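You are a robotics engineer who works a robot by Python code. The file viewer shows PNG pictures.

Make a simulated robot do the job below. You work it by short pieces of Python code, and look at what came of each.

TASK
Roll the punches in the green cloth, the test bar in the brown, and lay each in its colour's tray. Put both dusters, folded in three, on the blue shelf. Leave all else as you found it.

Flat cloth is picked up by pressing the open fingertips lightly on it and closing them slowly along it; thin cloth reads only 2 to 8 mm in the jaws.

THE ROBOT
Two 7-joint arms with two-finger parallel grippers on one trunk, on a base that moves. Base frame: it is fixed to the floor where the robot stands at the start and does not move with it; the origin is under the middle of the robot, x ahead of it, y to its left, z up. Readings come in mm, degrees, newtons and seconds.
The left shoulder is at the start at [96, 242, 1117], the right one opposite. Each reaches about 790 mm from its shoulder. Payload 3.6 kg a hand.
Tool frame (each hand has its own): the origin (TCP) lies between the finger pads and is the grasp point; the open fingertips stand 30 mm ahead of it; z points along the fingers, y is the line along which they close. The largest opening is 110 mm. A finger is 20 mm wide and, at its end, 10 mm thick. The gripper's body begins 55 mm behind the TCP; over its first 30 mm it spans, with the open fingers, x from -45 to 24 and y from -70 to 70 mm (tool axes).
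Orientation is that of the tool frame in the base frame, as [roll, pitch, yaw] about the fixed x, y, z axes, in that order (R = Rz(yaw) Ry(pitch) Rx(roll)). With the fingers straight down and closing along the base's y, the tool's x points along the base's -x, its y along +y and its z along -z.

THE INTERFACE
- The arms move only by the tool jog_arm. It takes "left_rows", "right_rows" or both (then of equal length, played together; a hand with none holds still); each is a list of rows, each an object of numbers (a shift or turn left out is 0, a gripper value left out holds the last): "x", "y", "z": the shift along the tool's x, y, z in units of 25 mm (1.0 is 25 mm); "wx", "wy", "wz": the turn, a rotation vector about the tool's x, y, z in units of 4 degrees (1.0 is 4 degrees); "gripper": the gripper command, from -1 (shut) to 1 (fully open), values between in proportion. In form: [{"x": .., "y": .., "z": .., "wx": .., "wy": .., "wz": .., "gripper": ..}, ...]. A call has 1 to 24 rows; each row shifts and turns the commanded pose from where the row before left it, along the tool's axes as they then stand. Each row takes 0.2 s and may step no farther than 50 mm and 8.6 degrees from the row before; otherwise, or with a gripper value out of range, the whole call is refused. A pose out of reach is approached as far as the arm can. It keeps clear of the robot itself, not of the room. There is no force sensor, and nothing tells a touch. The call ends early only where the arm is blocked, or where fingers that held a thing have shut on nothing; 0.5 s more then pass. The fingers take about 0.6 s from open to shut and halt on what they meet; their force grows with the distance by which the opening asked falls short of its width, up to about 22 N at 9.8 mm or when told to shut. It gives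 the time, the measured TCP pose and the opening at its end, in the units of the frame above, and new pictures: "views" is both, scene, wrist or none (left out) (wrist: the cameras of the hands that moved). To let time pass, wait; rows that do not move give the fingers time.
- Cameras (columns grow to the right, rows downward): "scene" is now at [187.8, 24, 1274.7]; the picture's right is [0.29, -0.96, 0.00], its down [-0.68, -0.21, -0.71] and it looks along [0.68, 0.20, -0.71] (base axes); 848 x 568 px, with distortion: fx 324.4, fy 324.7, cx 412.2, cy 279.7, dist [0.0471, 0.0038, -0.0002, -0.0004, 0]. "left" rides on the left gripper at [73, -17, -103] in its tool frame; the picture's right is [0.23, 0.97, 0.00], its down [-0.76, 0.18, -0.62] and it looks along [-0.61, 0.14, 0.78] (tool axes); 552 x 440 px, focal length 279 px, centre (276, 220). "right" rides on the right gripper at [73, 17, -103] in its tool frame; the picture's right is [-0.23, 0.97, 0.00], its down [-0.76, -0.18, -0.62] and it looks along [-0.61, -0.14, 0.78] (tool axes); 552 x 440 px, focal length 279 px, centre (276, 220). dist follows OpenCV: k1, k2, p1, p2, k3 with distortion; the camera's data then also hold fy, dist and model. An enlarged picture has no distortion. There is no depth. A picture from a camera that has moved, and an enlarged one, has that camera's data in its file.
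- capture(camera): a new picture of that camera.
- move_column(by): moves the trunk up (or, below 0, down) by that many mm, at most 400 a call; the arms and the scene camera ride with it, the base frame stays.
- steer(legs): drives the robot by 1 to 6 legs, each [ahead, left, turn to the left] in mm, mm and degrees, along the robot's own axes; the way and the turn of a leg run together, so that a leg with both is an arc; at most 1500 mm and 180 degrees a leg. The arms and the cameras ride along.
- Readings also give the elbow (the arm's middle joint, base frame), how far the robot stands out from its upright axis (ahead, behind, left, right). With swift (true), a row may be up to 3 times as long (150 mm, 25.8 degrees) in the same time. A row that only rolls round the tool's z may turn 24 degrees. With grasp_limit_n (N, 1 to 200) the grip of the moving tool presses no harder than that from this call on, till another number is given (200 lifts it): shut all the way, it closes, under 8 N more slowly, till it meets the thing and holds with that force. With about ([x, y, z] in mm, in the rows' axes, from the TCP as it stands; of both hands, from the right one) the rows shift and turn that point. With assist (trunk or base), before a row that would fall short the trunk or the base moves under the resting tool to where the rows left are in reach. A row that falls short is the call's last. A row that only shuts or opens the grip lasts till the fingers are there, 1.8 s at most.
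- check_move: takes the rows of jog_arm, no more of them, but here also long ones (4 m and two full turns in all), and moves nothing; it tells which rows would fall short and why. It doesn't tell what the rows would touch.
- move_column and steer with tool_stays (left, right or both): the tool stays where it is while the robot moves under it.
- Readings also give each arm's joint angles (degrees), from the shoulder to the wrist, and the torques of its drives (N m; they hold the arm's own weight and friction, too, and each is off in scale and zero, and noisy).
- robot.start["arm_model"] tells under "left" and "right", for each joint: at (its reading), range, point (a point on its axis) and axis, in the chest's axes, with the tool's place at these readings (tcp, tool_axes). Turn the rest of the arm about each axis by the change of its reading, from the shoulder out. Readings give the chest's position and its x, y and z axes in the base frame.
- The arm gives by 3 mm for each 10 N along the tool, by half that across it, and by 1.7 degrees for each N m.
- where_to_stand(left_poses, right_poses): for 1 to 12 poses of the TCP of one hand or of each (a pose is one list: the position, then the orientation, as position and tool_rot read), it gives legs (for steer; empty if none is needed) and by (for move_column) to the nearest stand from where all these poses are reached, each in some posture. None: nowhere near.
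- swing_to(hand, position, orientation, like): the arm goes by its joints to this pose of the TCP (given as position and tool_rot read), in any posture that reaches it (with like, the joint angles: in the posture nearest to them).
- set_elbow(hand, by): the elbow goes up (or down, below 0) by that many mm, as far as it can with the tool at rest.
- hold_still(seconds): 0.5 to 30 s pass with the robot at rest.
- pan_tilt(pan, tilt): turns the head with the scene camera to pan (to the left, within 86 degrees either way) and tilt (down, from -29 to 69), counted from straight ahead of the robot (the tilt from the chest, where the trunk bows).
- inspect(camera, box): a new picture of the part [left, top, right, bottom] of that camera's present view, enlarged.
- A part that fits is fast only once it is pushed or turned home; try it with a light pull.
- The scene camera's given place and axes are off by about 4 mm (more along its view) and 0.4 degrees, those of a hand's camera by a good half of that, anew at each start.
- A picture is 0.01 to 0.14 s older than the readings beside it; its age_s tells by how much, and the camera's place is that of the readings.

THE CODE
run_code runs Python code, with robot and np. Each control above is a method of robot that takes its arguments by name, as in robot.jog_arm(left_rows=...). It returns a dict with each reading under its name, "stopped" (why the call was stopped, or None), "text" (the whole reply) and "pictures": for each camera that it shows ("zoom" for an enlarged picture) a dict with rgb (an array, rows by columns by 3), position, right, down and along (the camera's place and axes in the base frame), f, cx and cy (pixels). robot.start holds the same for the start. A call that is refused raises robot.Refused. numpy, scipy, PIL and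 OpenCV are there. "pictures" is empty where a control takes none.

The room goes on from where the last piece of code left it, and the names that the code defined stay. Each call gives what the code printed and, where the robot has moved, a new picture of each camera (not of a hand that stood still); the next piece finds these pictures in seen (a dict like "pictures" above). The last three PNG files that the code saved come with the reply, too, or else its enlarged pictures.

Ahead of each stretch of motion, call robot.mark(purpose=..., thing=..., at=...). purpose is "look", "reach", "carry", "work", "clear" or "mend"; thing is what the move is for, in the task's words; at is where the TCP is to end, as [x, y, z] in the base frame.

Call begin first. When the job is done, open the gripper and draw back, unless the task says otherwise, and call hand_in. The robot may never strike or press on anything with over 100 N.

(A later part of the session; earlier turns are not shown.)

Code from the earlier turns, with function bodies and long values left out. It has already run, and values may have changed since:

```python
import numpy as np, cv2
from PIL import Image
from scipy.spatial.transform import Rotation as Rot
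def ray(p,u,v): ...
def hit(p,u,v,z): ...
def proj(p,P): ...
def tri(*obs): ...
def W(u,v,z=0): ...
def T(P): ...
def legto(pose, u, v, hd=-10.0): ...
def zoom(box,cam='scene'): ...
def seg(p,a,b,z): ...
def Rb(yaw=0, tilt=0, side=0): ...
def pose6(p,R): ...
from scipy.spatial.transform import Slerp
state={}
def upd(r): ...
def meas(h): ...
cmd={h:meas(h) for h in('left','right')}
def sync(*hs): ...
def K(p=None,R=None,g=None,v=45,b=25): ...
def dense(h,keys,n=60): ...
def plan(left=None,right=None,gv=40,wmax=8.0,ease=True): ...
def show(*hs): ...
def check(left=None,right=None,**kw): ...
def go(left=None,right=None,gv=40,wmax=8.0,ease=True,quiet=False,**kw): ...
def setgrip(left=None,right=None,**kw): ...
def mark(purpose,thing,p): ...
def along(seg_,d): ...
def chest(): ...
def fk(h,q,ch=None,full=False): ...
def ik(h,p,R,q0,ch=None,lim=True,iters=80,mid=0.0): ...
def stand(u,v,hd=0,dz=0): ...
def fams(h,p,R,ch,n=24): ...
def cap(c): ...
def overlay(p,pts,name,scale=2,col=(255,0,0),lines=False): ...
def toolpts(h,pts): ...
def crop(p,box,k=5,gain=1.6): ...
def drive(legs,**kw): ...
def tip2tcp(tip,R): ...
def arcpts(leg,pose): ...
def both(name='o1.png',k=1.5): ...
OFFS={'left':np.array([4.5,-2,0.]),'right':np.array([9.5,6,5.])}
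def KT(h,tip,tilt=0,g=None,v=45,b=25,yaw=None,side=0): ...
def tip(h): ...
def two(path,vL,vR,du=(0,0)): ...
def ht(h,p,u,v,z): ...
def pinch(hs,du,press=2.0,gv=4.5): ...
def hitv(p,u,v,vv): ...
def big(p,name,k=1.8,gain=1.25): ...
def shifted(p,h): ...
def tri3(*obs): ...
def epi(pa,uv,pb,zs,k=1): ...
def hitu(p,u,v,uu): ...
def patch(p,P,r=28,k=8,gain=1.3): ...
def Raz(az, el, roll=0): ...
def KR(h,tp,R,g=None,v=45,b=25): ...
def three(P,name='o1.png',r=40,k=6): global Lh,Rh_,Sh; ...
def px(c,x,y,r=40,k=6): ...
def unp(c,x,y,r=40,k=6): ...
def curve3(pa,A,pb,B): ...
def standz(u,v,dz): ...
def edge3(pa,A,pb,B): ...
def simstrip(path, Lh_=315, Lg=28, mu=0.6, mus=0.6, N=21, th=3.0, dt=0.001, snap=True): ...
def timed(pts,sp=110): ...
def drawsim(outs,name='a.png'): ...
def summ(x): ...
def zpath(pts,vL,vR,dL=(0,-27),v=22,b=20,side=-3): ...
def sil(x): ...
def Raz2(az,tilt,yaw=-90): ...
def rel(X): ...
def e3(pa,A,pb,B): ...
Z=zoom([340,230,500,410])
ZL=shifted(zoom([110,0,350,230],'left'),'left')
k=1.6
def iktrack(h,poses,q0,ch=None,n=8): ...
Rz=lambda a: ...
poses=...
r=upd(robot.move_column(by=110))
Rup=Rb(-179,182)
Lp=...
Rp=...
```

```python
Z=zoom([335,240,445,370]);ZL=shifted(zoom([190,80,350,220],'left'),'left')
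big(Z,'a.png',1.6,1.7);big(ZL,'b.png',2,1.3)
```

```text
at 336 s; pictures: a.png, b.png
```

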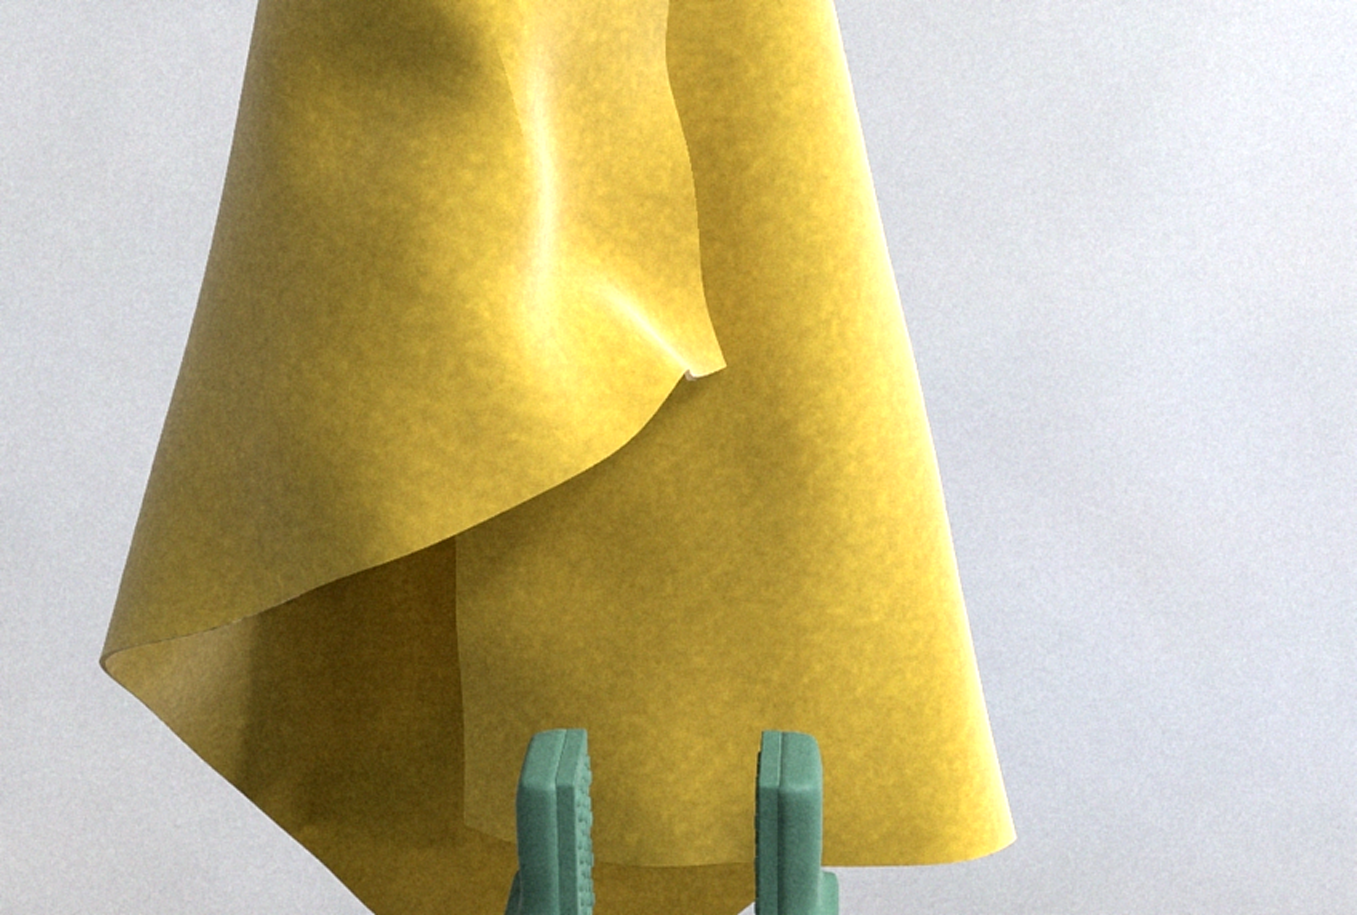

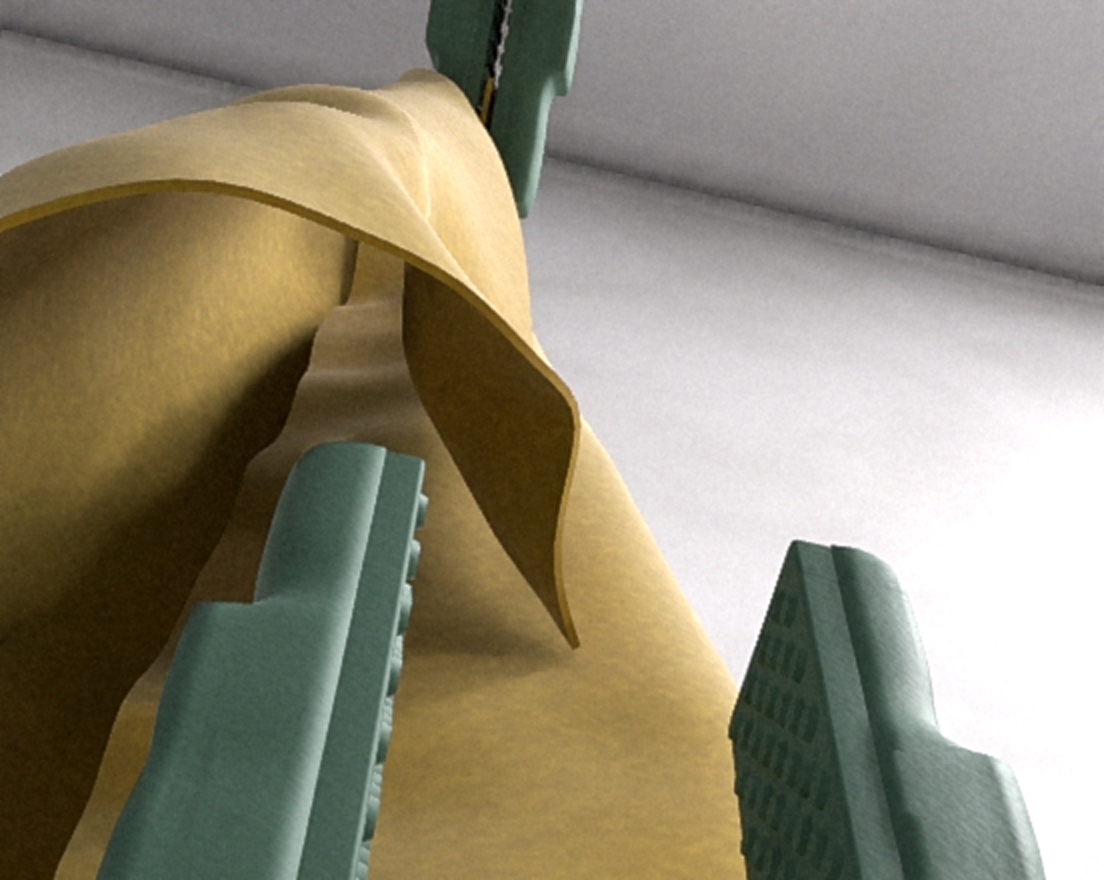

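```python
p,R=meas('left');tp=tip('left');k=1.6
for n,a,b in (('tip',(725,367),(577,646)),('knee',(688,374),(577,405)),('Lfinger near corner',(586,730),(424,461)),('Rfinger near corner',(763,732),(794,542))):
    X,e=tri3((Z,a[0]/k,a[1]/k),(ZL,b[0]/2,b[1]/2));print(n,X,e,rel(X))
e3(Z,np.array([(660,405),(630,440),(590,466),(540,494)])/k,ZL,np.array([(577,405),(530,360),(460,288),(380,243),(280,205),(190,184),(100,195)])/2)
print('short edge');e3(Z,np.array([(712,330),(702,280),(697,200),(685,130)])/k,ZL,np.array([(577,646),(540,595),(490,530),(440,440),(408,370),(403,270)])/2)
```

```text
tip [ 331.  1025.1 1314.6] [1.9 1.9] [-38.7   9.6  56.8]
knee [ 303.6 1031.  1321.9] [2.8 2.8] [-11.6   4.1  65.2]
Lfinger near corner [ 289.1 1048.1 1262.1] [2.3 2.3] [  5.7 -13.1   6.2]
Rfinger near corner [ 288.5 1016.5 1262.3] [1.1 1.1] [ 5.9 18.6  6.3]
[412.5 253.1] [ 301.5 1033.6 1316.8] [0.6 0.6] tool [-9.2  1.5 60.2]
[393.8 275. ] [ 297.6 1037.9 1311.7] [0. 0.] tool [-5.1 -2.7 55.4]
[368.8 291.2] [ 292.8 1044.2 1308.8] [0. 0.] tool [-0.  -9.  52.7]
[337.5 308.8] [ 287.4 1052.1 1305.8] [0. 0.] tool [  5.5 -16.8  50. ]
short edge
[445.  206.2] [ 334.  1026.  1320.6] [0.3 0.3] tool [-42.    8.7  62.6]
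[438.8 175. ] [ 336.4 1027.6 1329.5] [0. 0.] tool [-44.7   7.2  71.4]
[435.6 125. ] [ 341.2 1028.5 1343.5] [0. 0.] tool [-50.1   6.2  85.2]
[428.1  81.2] [ 344.3 1030.7 1356. ] [0. 0.] tool [-53.8   4.   97.5]
at 336 s; pictures: none, as the robot has not moved
```

```python
Rc=cmd['left'][1]
g1=tp+R@np.array([-16,2,38.]);g2=tp+R@np.array([-23,3,75.])
path=[KR('left',g1,Rc,g=30,v=16,b=8),KR('left',g2,Rc,g=28,v=12)]
a=check(path,None)
if 'every row' in a['text']:
    mark('reach','yellow duster',list(g2-30*R[:,2]))
    go(path,None)
    Z=zoom([335,240,445,370]);ZL=shifted(zoom([190,80,350,220],'left'),'left')
    big(Z,'a.png',1.6,1.7);big(ZL,'b.png',2,1.3)
```

```text
7 rows: every row is in reach
7 rows
left at [ 319.3 1030.5 1303.8] off [-0.8  0.5  1.7] rot err 0.5 w 27.2 q [86.9, 4.8, -98.4, 58.6, -47.2, -131.3, -6.4] elb [ 140.5 1241.4 1179. ]
at 340 s; pictures: scene, left, a.png, b.png
```

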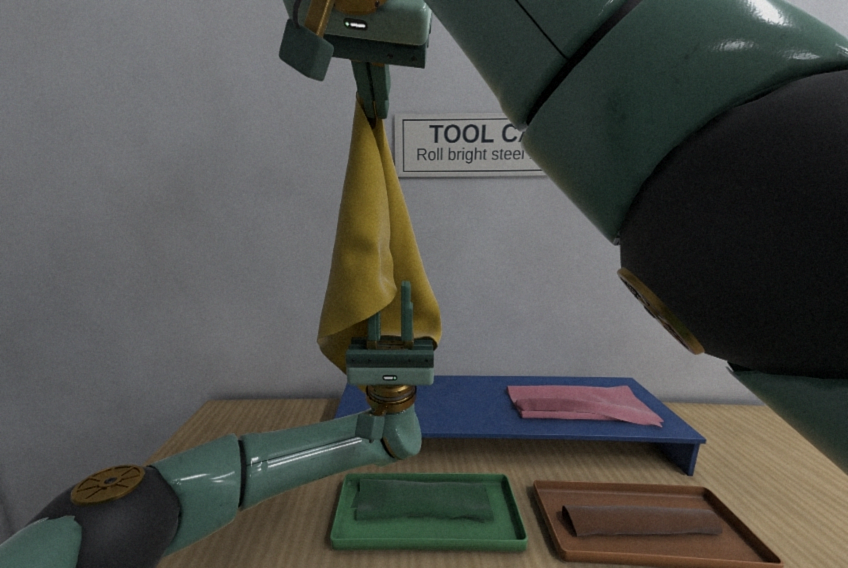

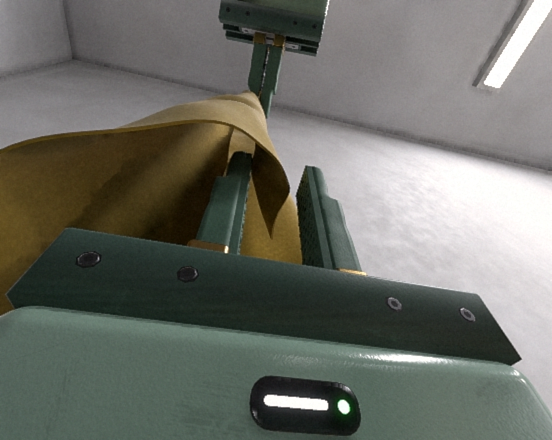

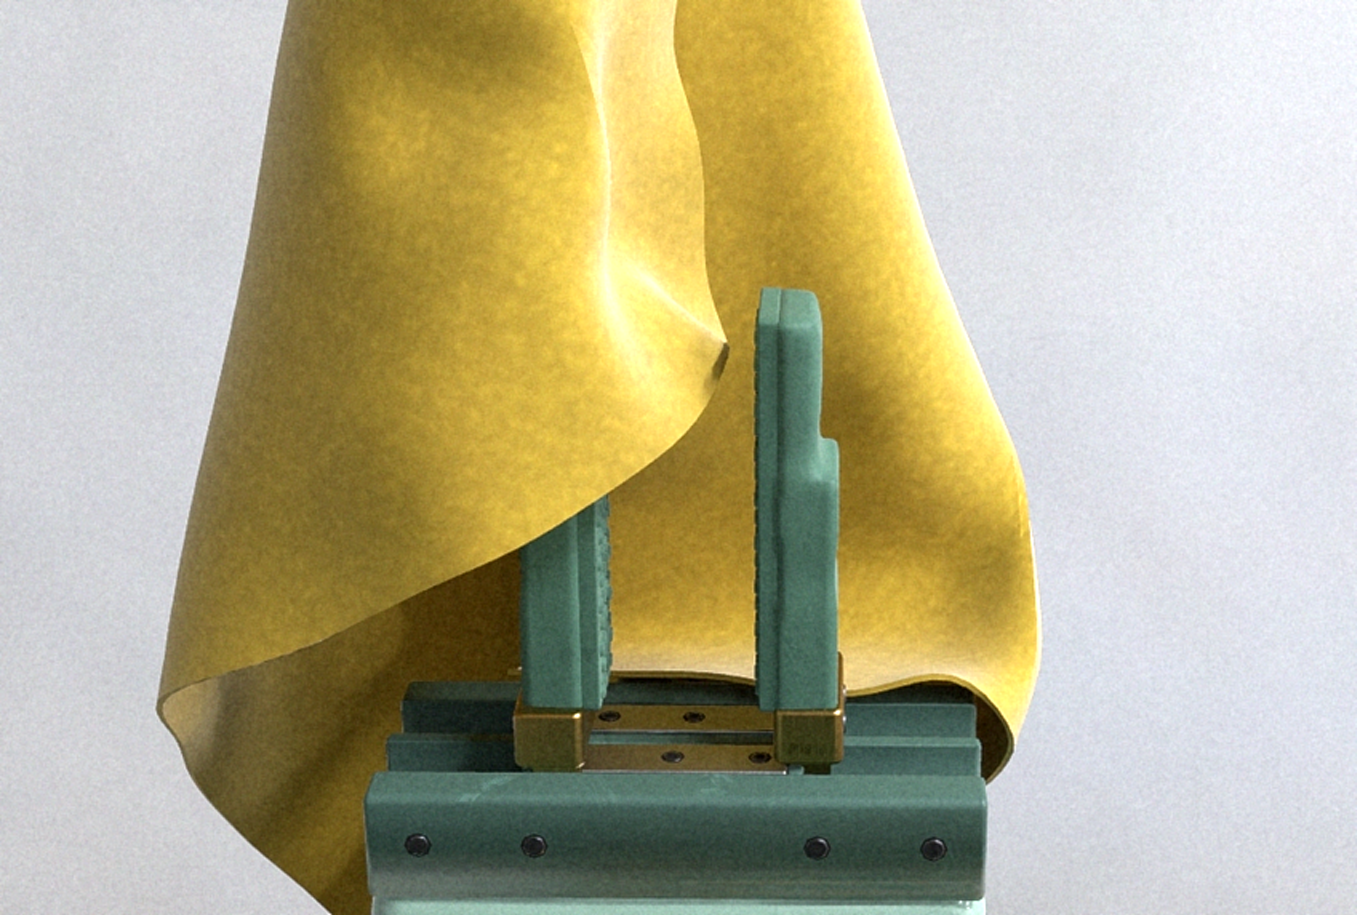

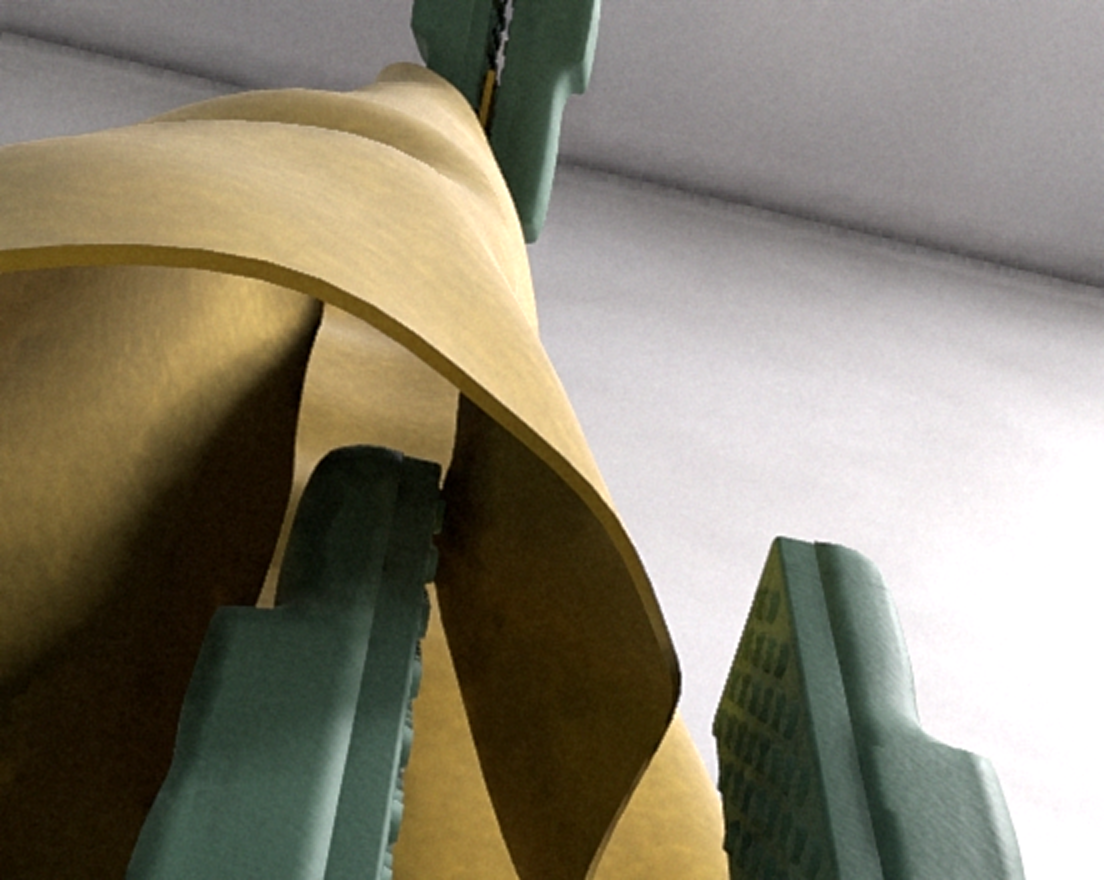

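```python
p,R=meas('left');tp=tip('left');k=1.6
Lh=shifted(cap('left'),'left')
corr=np.array([-4.2,2.7,6.2])
for n,a,pb,b in (('tip',(722,372),Lh,(275.5,237)),('knee',(727,345),ZL,(680/2,690/2)),('Rfinger near corner',(763,290),ZL,(779/2,538/2))):
    X,e=tri3((Z,a[0]/k,a[1]/k),(pb,*b));print(n,X,e,rel(X)-corr)
Image.fromarray(patch(Lh,tp+R@np.array([-5,0,-12.]),r=60,k=8,gain=1.5)).save('a.png')
```

```text
tip [ 338.  1025.7 1311.5] [1.5 1.5] [-19.4   3.8 -29.4]
knee [ 315.  1023.5 1323.7] [1.5 1.5] [  3.1   6.4 -16.4]
Rfinger near corner [ 305.5 1016.8 1336.3] [1.5 1.5] [11.9 13.4 -3.4]
at 342 s; pictures: a.png
```

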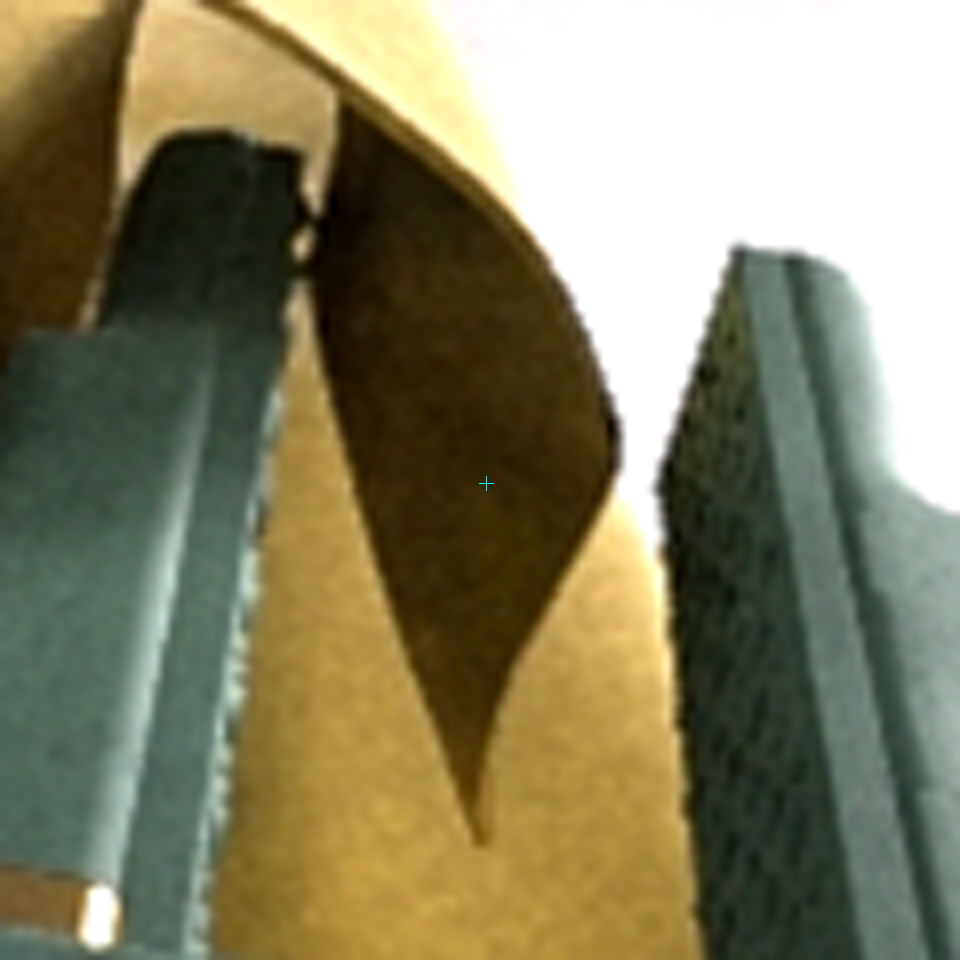

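```python
c=cmd['left'][0]
mark('reach','yellow duster',list(tp+R@np.array([-9,3,-29.])))
go([K(c+R@np.array([-9,3,1.]),None,20,v=6,b=0),K(None,None,0)],None,gv=10,ease=False)
Z=zoom([335,240,445,370]);ZL=shifted(zoom([190,100,360,260],'left'),'left')
big(Z,'a.png',1.6,1.7);big(ZL,'b.png',2,1.5)
```

```text
4 rows
left at [ 328.3 1028.  1304.6] off [-0.7  1.1  1.1] rot err 0.4 w 2.1 q [86.6, 3.0, -97.6, 54.3, -47.4, -130.6, -4.3] elb [ 140.3 1231.2 1176.9]
at 348 s; pictures: scene, left, a.png, b.png
```

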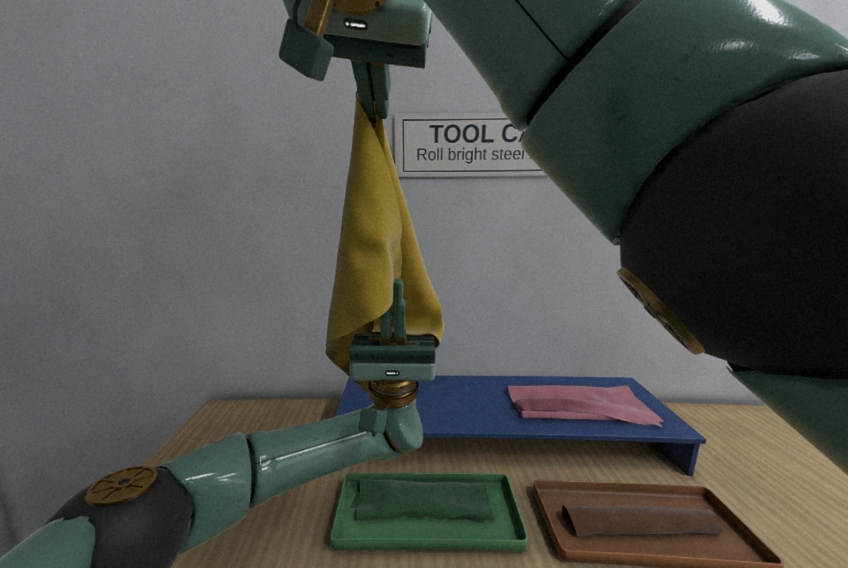

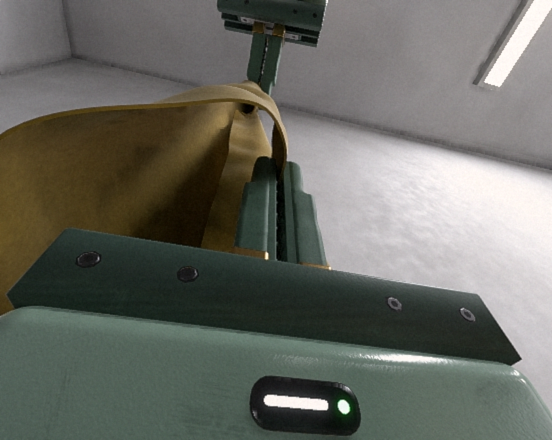

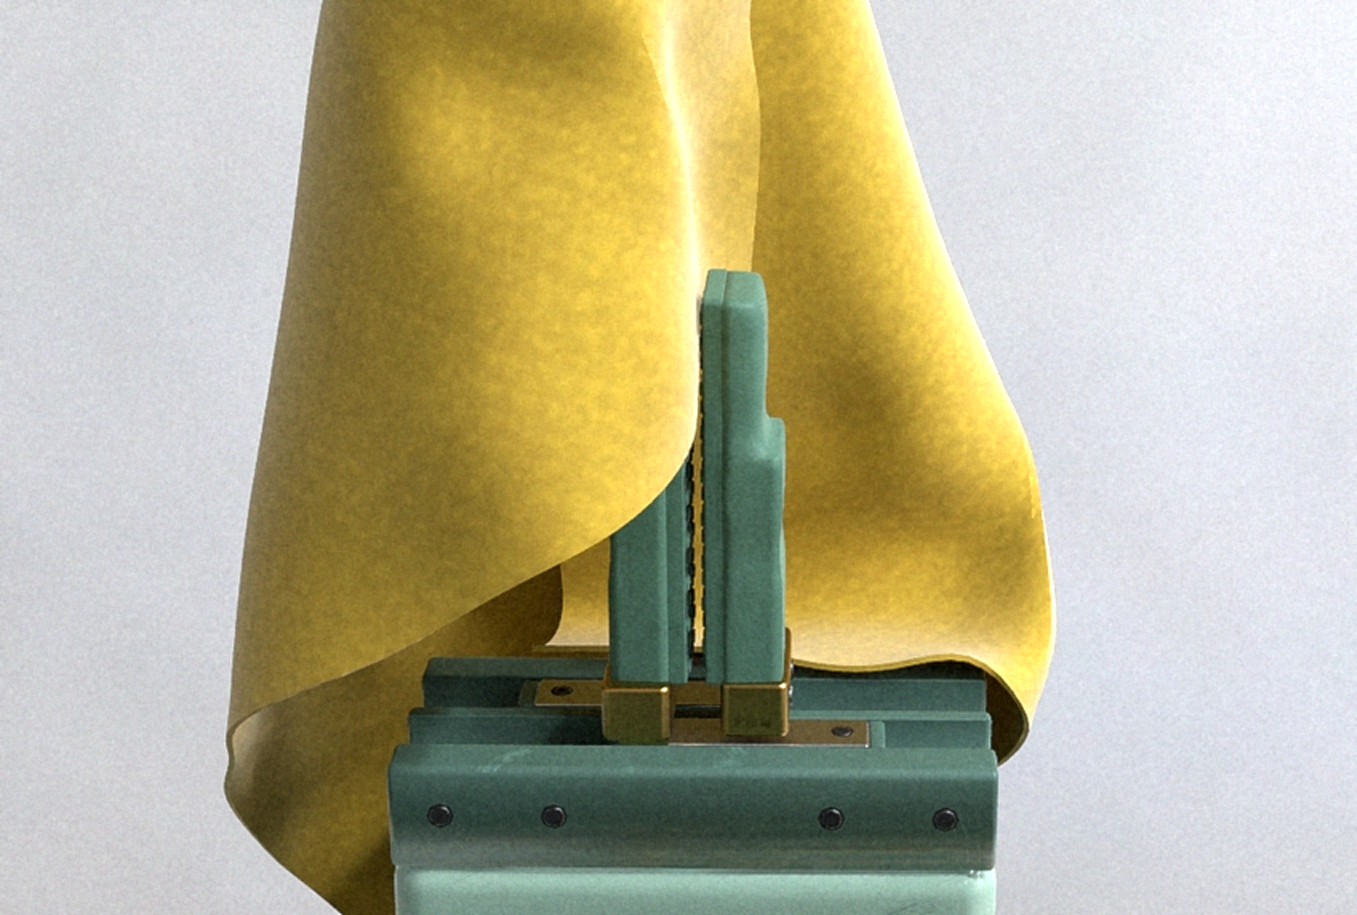

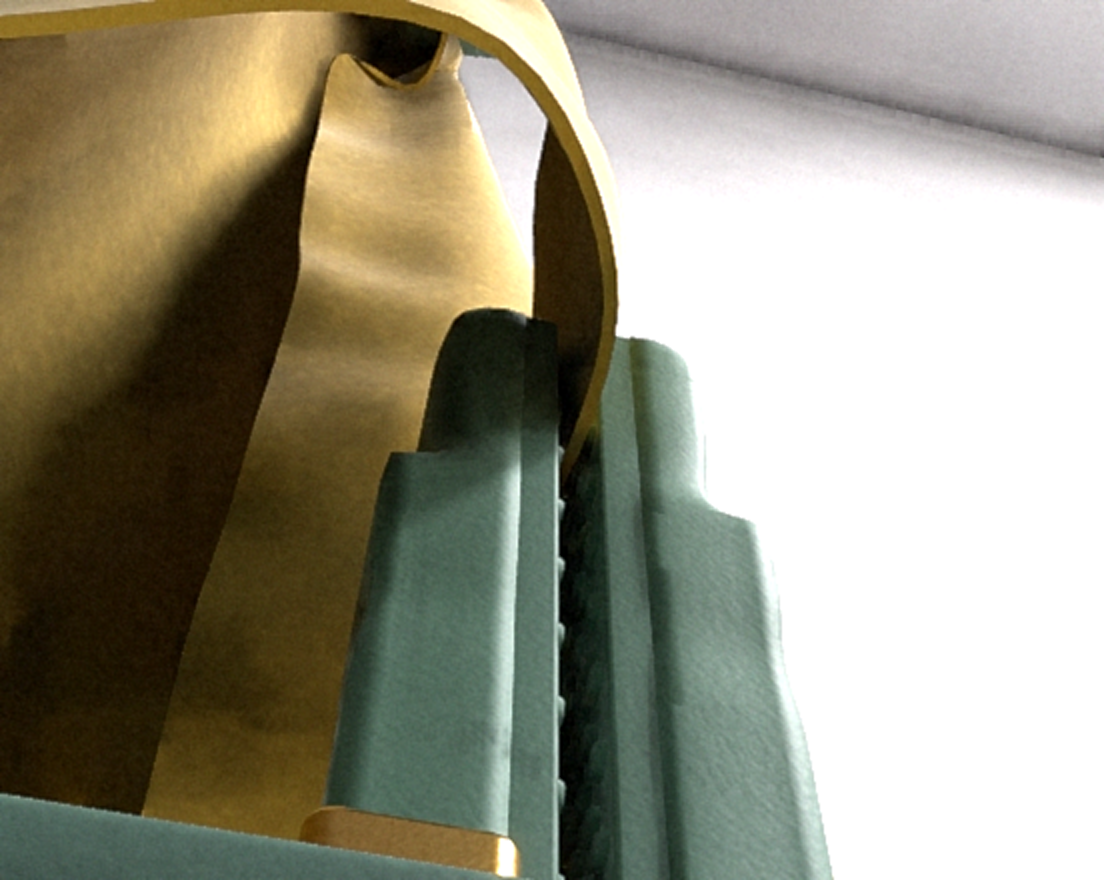

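```python
Lp=[KR('left',[278,1075,1345],Rb(-130,160),v=25,b=30),KR('left',[310,1120,1385],Rb(-70,125),v=30,b=30),KR('left',[400,1110,1425],Rb(-25,95),v=30)]
Rp=[KT('right',[350,1000,1505],62,yaw=25,v=25,b=30),KT('right',[375,925,1465],64,yaw=60,v=30,b=30),KT('right',[400,865,1425],68,yaw=89,v=30)]
a=check(Lp,Rp)
if 'every row' in a['text']:
    mark('work','yellow duster',[372,988,1428])
    go(Lp,Rp)
    Z=zoom([270,160,570,440]);big(Z,'a.png',1.6,1.7)
```

```text
23 rows: every row is in reach
23 rows
left at [ 373.3 1109.  1422.9] off [-1.3  1.   0.5] rot err 0.3 w 2.0 q [85.4, 14.2, -41.4, 104.3, 30.3, -100.0, 49.1] elb [ 137.9 1302.1 1196. ]
right at [ 380.   871.8 1441.5] off [-1.7  0.8  0.3] rot err 0.4 w 2.3 q [106.2, 17.7, -47.5, 86.3, 74.8, -119.4, -4.9] elb [ 127.7  686.6 1304.2]
at 353 s; pictures: scene, right, left, a.png
```

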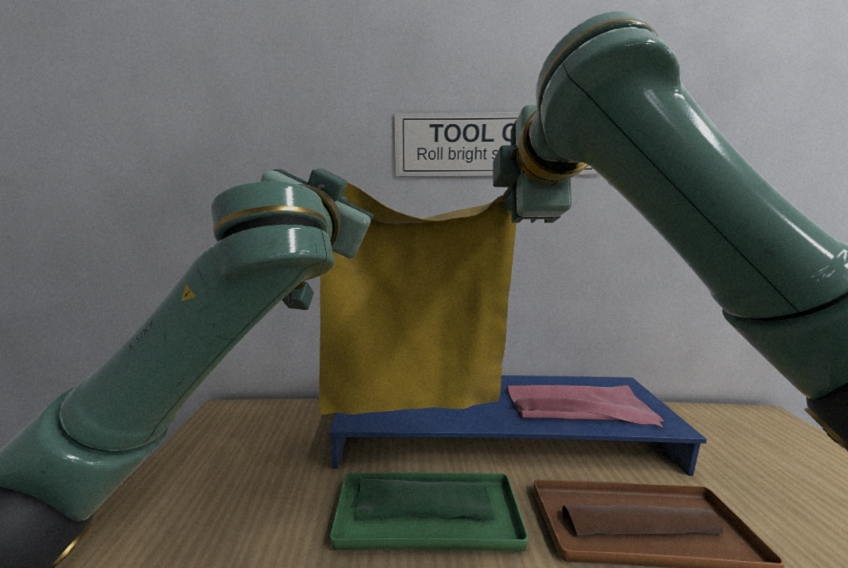

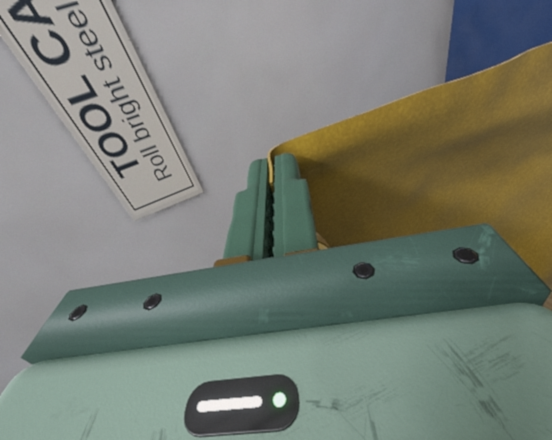

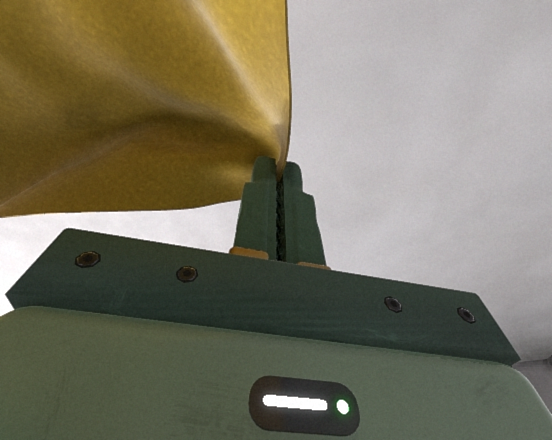

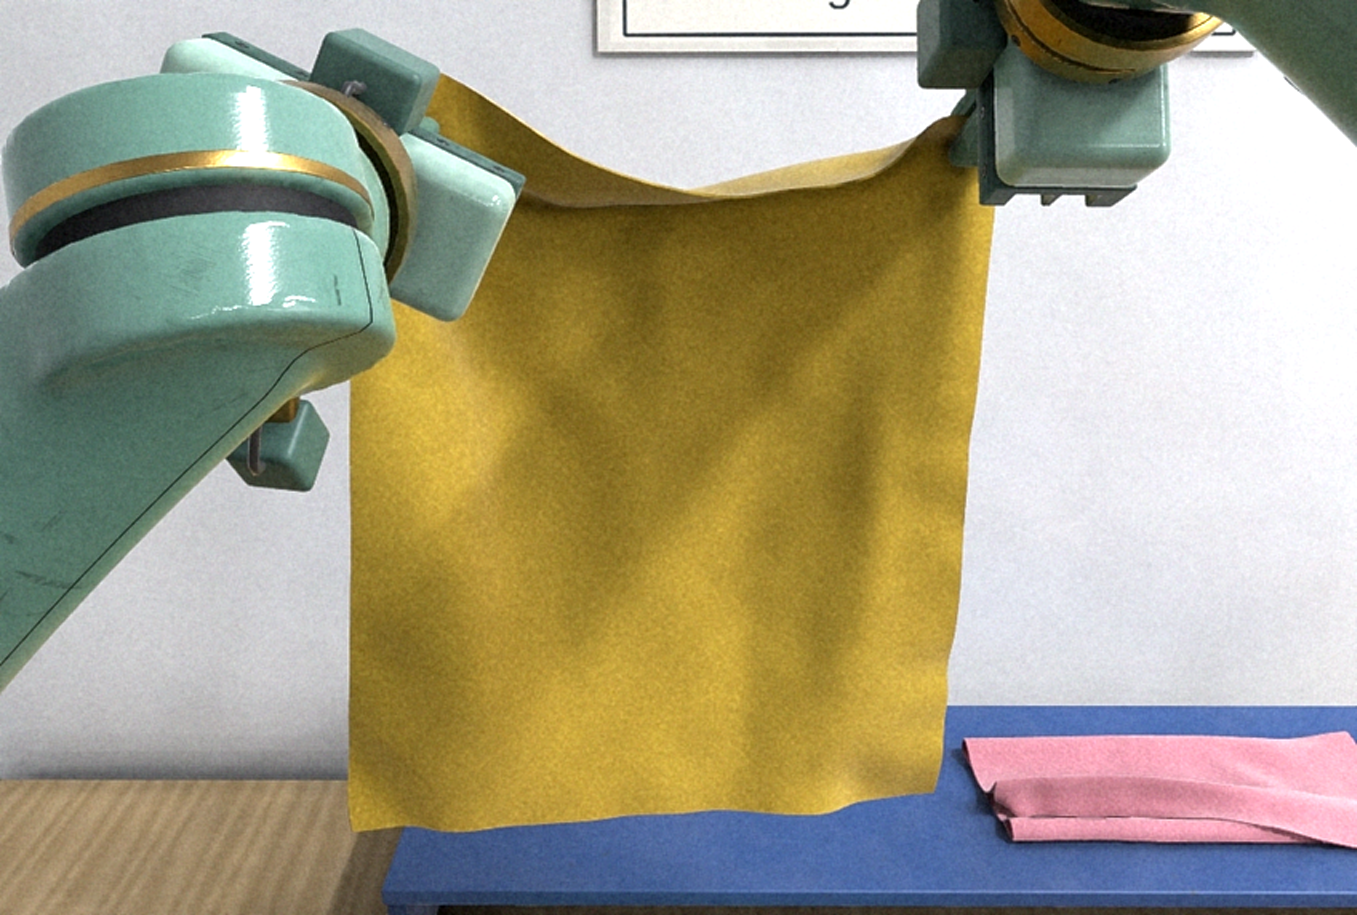

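```python
Z=zoom([270,160,570,440]);big(Z,'a.png',1.6,1.7)
Lh=shifted(cap('left'),'left');Rh_=shifted(cap('right'),'right');big(Lh,'b.png',2,1.3);big(Rh_,'c.png',2,1.3)
print(tip('left'),tip('right'))
```

```text
[ 398.7 1111.1 1425.6] [ 398.3  865.6 1425.3]
at 355 s; pictures: a.png, b.png, c.png
```

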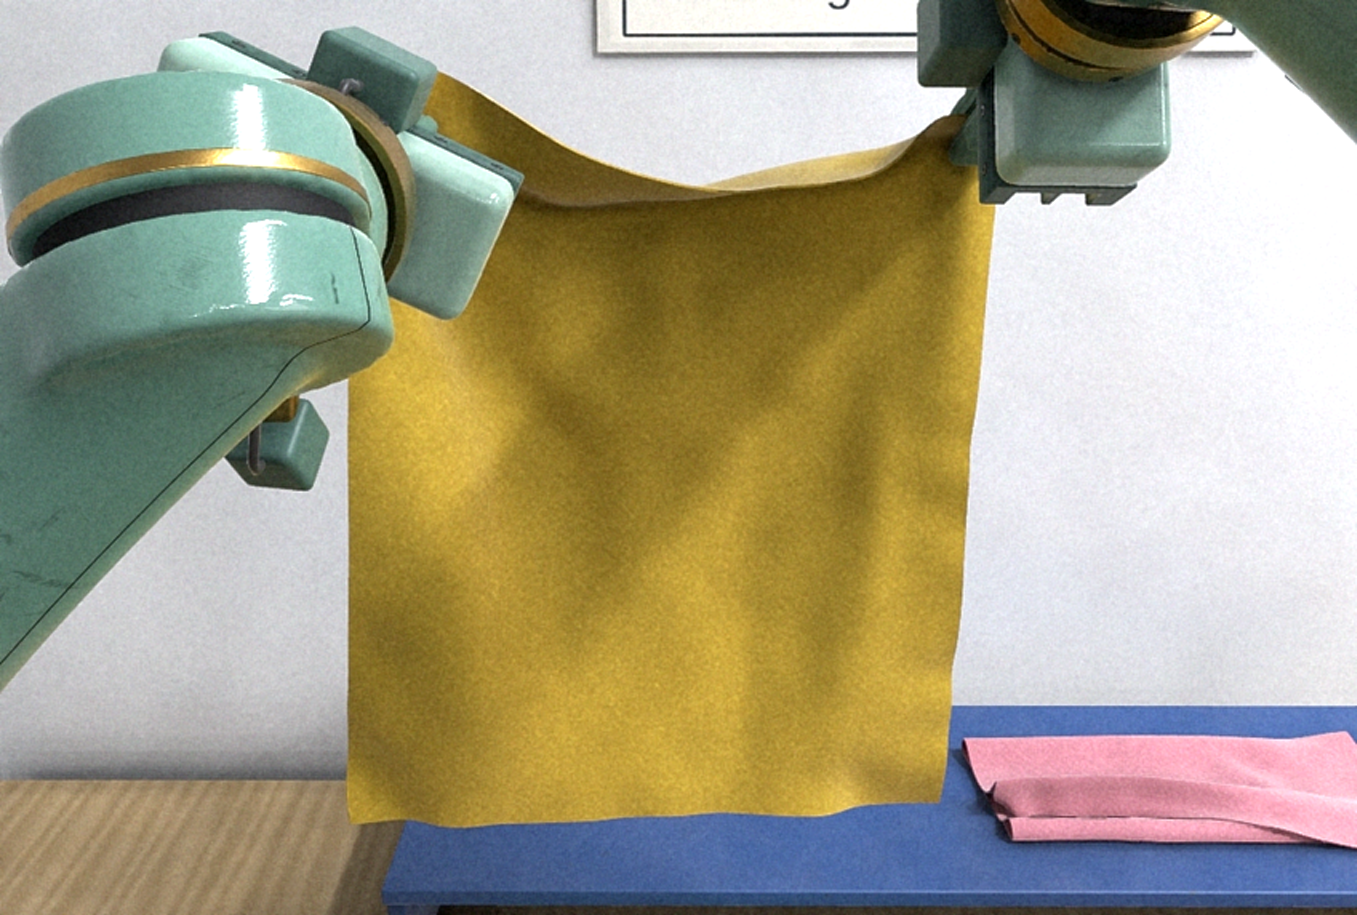

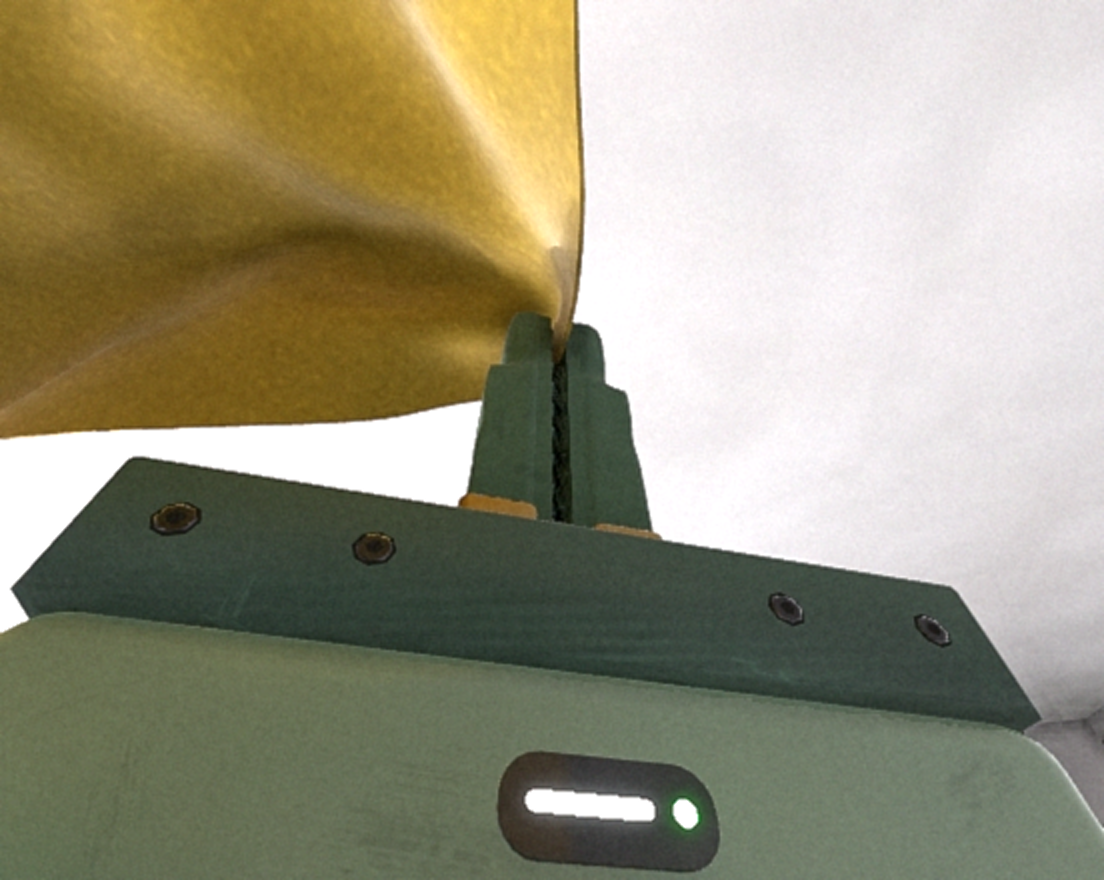

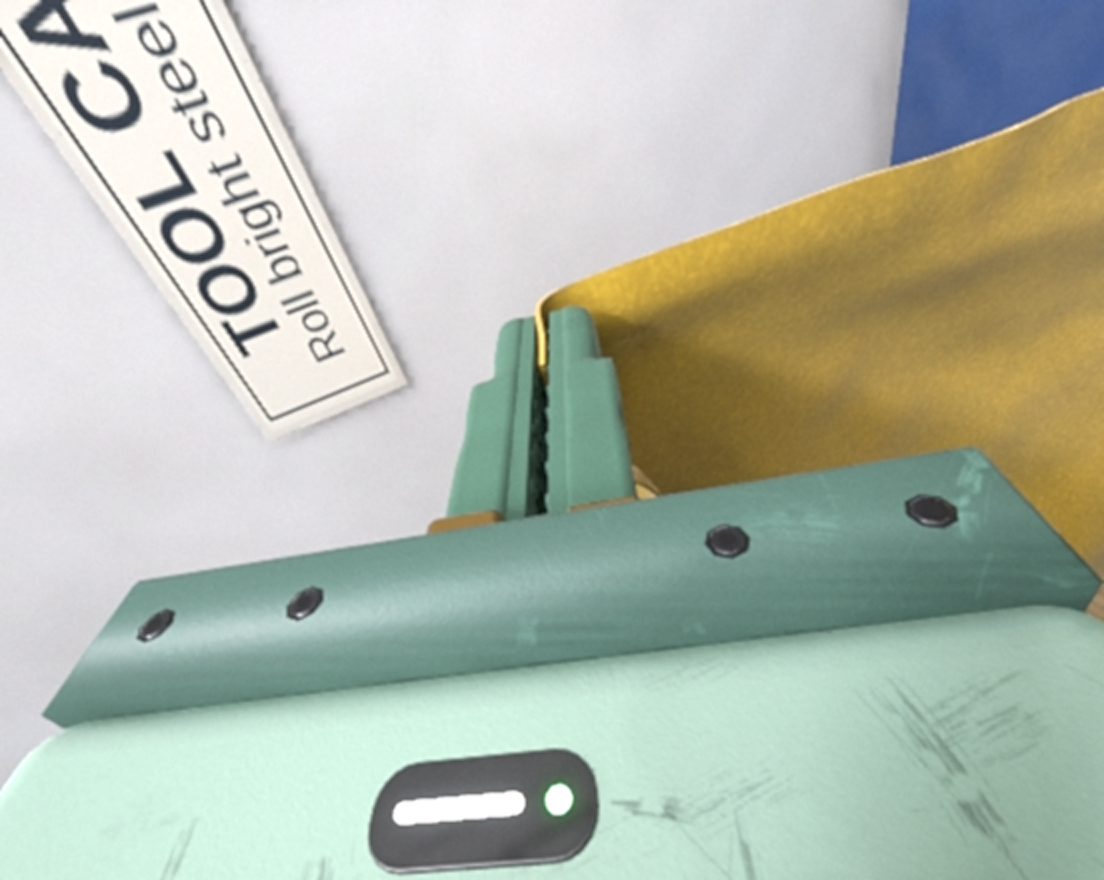

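```python
k=1.6
print('top edge');o=e3(Z,np.array([(445,76),(480,100),(530,132),(590,160),(650,178)])/k,Lh,np.array([(560,380),(480,401),(380,418),(250,426),(100,431),(2,437)])/2)
print('left edge');e3(Lh,np.array([(580,200),(578,100),(577,3)])/2,Z,np.array([(360,150),(352,300),(349,400),(349,600)])/k)
print('right edge');e3(Rh_,np.array([(600,270),(750,215),(900,165),(1020,123),(1100,88)])/2,Z,np.array([(996,150),(993,210),(980,370),(968,470),(962,600),(950,690),(942,800)])/k)
for uu in (395,410,425): print(uu,[hitu(Z,x/k,y/k,uu) for x,y in ((351,823),(600,820),(820,816),(941,802))])
E=np.array([(445,76),(480,100),(530,132),(590,160),(650,178),(720,190),(800,187),(870,176),(905,148),(935,122),(960,115)])/k
X=np.array([hitu(Z,*e,395) for e in E]);print(X[[0,5,-1]],np.linalg.norm(np.diff(X,axis=0),axis=1).sum(),np.linalg.norm(X[0]-X[-1]))
```

```text
top edge
[278.1  47.5] [ 412.6 1093.5 1449.8] [0. 0.] tool [-102.6  -61.7  112.3]
[300.   62.5] [ 398.3 1076.5 1439.7] [0. 0.] tool [-88.2 -44.6 102.7]
[331.2  82.5] [ 383.7 1054.  1426.9] [0.1 0.1] tool [-73.5 -21.9  90.3]
[368.8 100. ] [ 375.6 1029.  1416. ] [0.1 0.1] tool [-65.3   3.1  79.7]
[406.2 111.2] [ 372.4 1004.5 1409. ] [0. 0.] tool [-62.2  27.7  72.6]
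left edge
[290. 100.] [ 365.4 1125.3 1376.7] [0. 0.] tool [-52.1 -93.2  41.4]
[289.  50.] [ 366.  1127.3 1362.7] [0.1 0.1] tool [-52.  -95.3  27.4]
[288.5   1.5] [ 368.9 1129.2 1352. ] [0. 0.] tool [-54.5 -97.2  16.6]
right edge
[300. 135.] [ 407.1  853.5 1404.1] [0. 0.] tool [-99.  178.1  65.4]
[375.  107.5] [ 404.3  854.  1357.5] [0.1 0.1] tool [-94.4 177.3  19. ]
[450.   82.5] [ 400.1  855.7 1309. ] [0. 0.] tool [-88.2 175.5 -29.2]
[510.   61.5] [ 398.4  857.3 1265.4] [0. 0.] tool [-84.7 173.7 -72.7]
[550.  44.] [ 397.8  856.5 1234.4] [0.1 0.1] tool [ -82.9  174.3 -103.7]
395 [array([ 395. , 1155.9, 1087.2]), array([ 395. , 1030.1, 1089.1]), array([ 395. ,  919.1, 1091.6]), array([ 395. ,  858.7, 1099.8])]
410 [array([ 410. , 1160.9, 1075.9]), array([ 410. , 1031. , 1077.9]), array([ 410. ,  916.5, 1080.4]), array([ 410. ,  854.1, 1088.9])]
425 [array([ 425. , 1165.8, 1064.6]), array([ 425. , 1031.8, 1066.6]), array([ 425. ,  913.8, 1069.3]), array([ 425. ,  849.5, 1078. ])]
[[ 395.  1090.2 1449.4]
 [ 395.   974.6 1402.5]
 [ 395.   874.  1433.6]] 235.99765002852595 216.73644575996295
at 355 s; pictures: none, as the robot has not moved
```

```python
mark('carry','yellow duster',[615,985,1312])
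r=upd(robot.move_column(by=-110));sync();print(r['stopped'],tip('left'),tip('right'),chest()[0])
vL,vR=1116,856
for uL,uR in ((655,640),(650,635),(640,630)):
    Lp=[KR('left',[uL,vL,1314],Rb(-28,100),v=24)]
    Rp=[KT('right',[uR,vR,1314],96,v=24,side=-2)]
    a=check(Lp,Rp)
    if 'every row' in a['text']:
        go(Lp,Rp);break
r=upd(robot.pan_tilt(pan=0,tilt=22))
```

```text
None [ 397.5 1111.1 1317.3] [ 396.3  865.4 1317.3] [-151.7 1002.3 1125.3]
12 rows: left hand would fall short: row 12 (row 12: the arm is stretched; short by 7.0 mm and 0.0 degrees; no clear posture reaches the last pose from here; it does with the base 100.0 mm ahead and 0.0 to the left; with assist the robot looks for a place from which the rows are in reach)
12 rows: every row is in reach
12 rows
left at [ 624.6 1114.3 1307.3] off [-0.4  0.3 -1.5] rot err 0.2 w 2.0 q [112.7, -10.1, -28.3, 10.4, -23.4, -20.5, 33.2] elb [ 162.2 1176.4 1203. ]
right at [ 616.8  863.7 1314.4] off [ 2.1  1.8 -1.5] rot err 0.4 w 2.3 q [112.5, 3.5, -63.0, 31.1, 20.4, -34.7, -29.3] elb [ 173.3  768.1 1191. ]
at 361 s; pictures: scene, right, left
```

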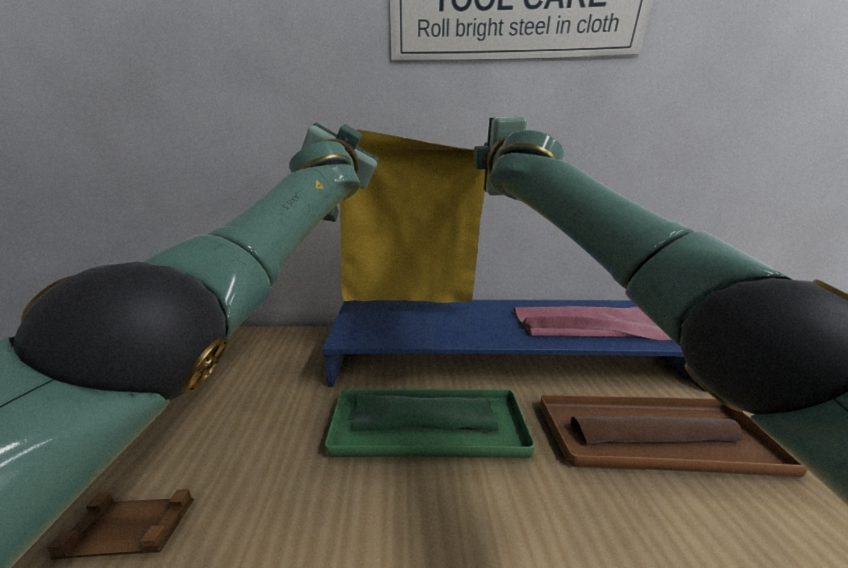

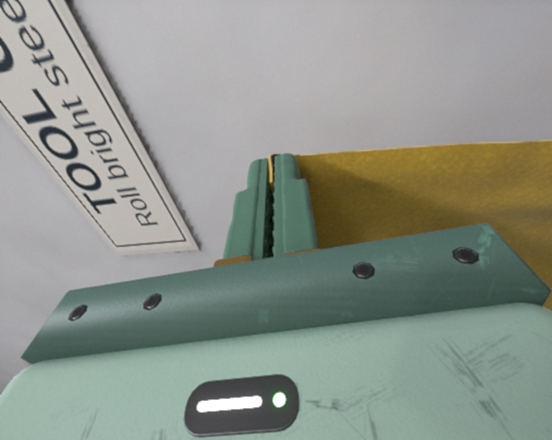

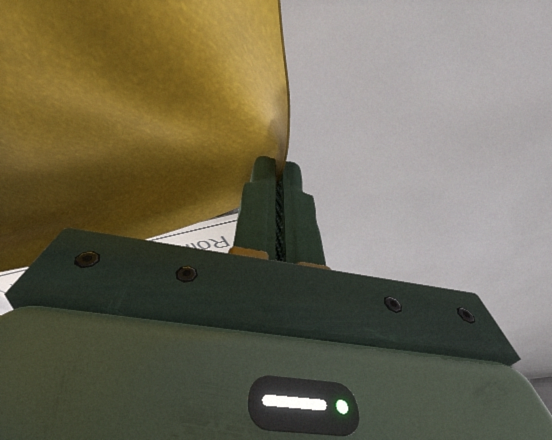

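```python
Z=zoom([290,110,550,360]);big(Z,'a.png',1.6,1.7)
Lh=shifted(cap('left'),'left');Rh_=shifted(cap('right'),'right');big(Lh,'b.png',1.6,1.3);big(Rh_,'c.png',1.6,1.3)
show('left','right')
```

```text
left at [ 624.2 1114.1 1307.7] off [-0.7  0.1 -1.1] rot err 0.3 w 2.0 q [112.7, -10.1, -28.3, 10.3, -23.4, -20.6, 33.1] elb [ 162.2 1176.4 1203. ]
right at [ 616.6  863.3 1314.6] off [ 1.9  1.4 -1.3] rot err 0.3 w 2.3 q [112.5, 3.5, -63.0, 31.1, 20.5, -34.8, -29.3] elb [ 173.3  768.1 1191. ]
at 362 s; pictures: a.png, b.png, c.png
```

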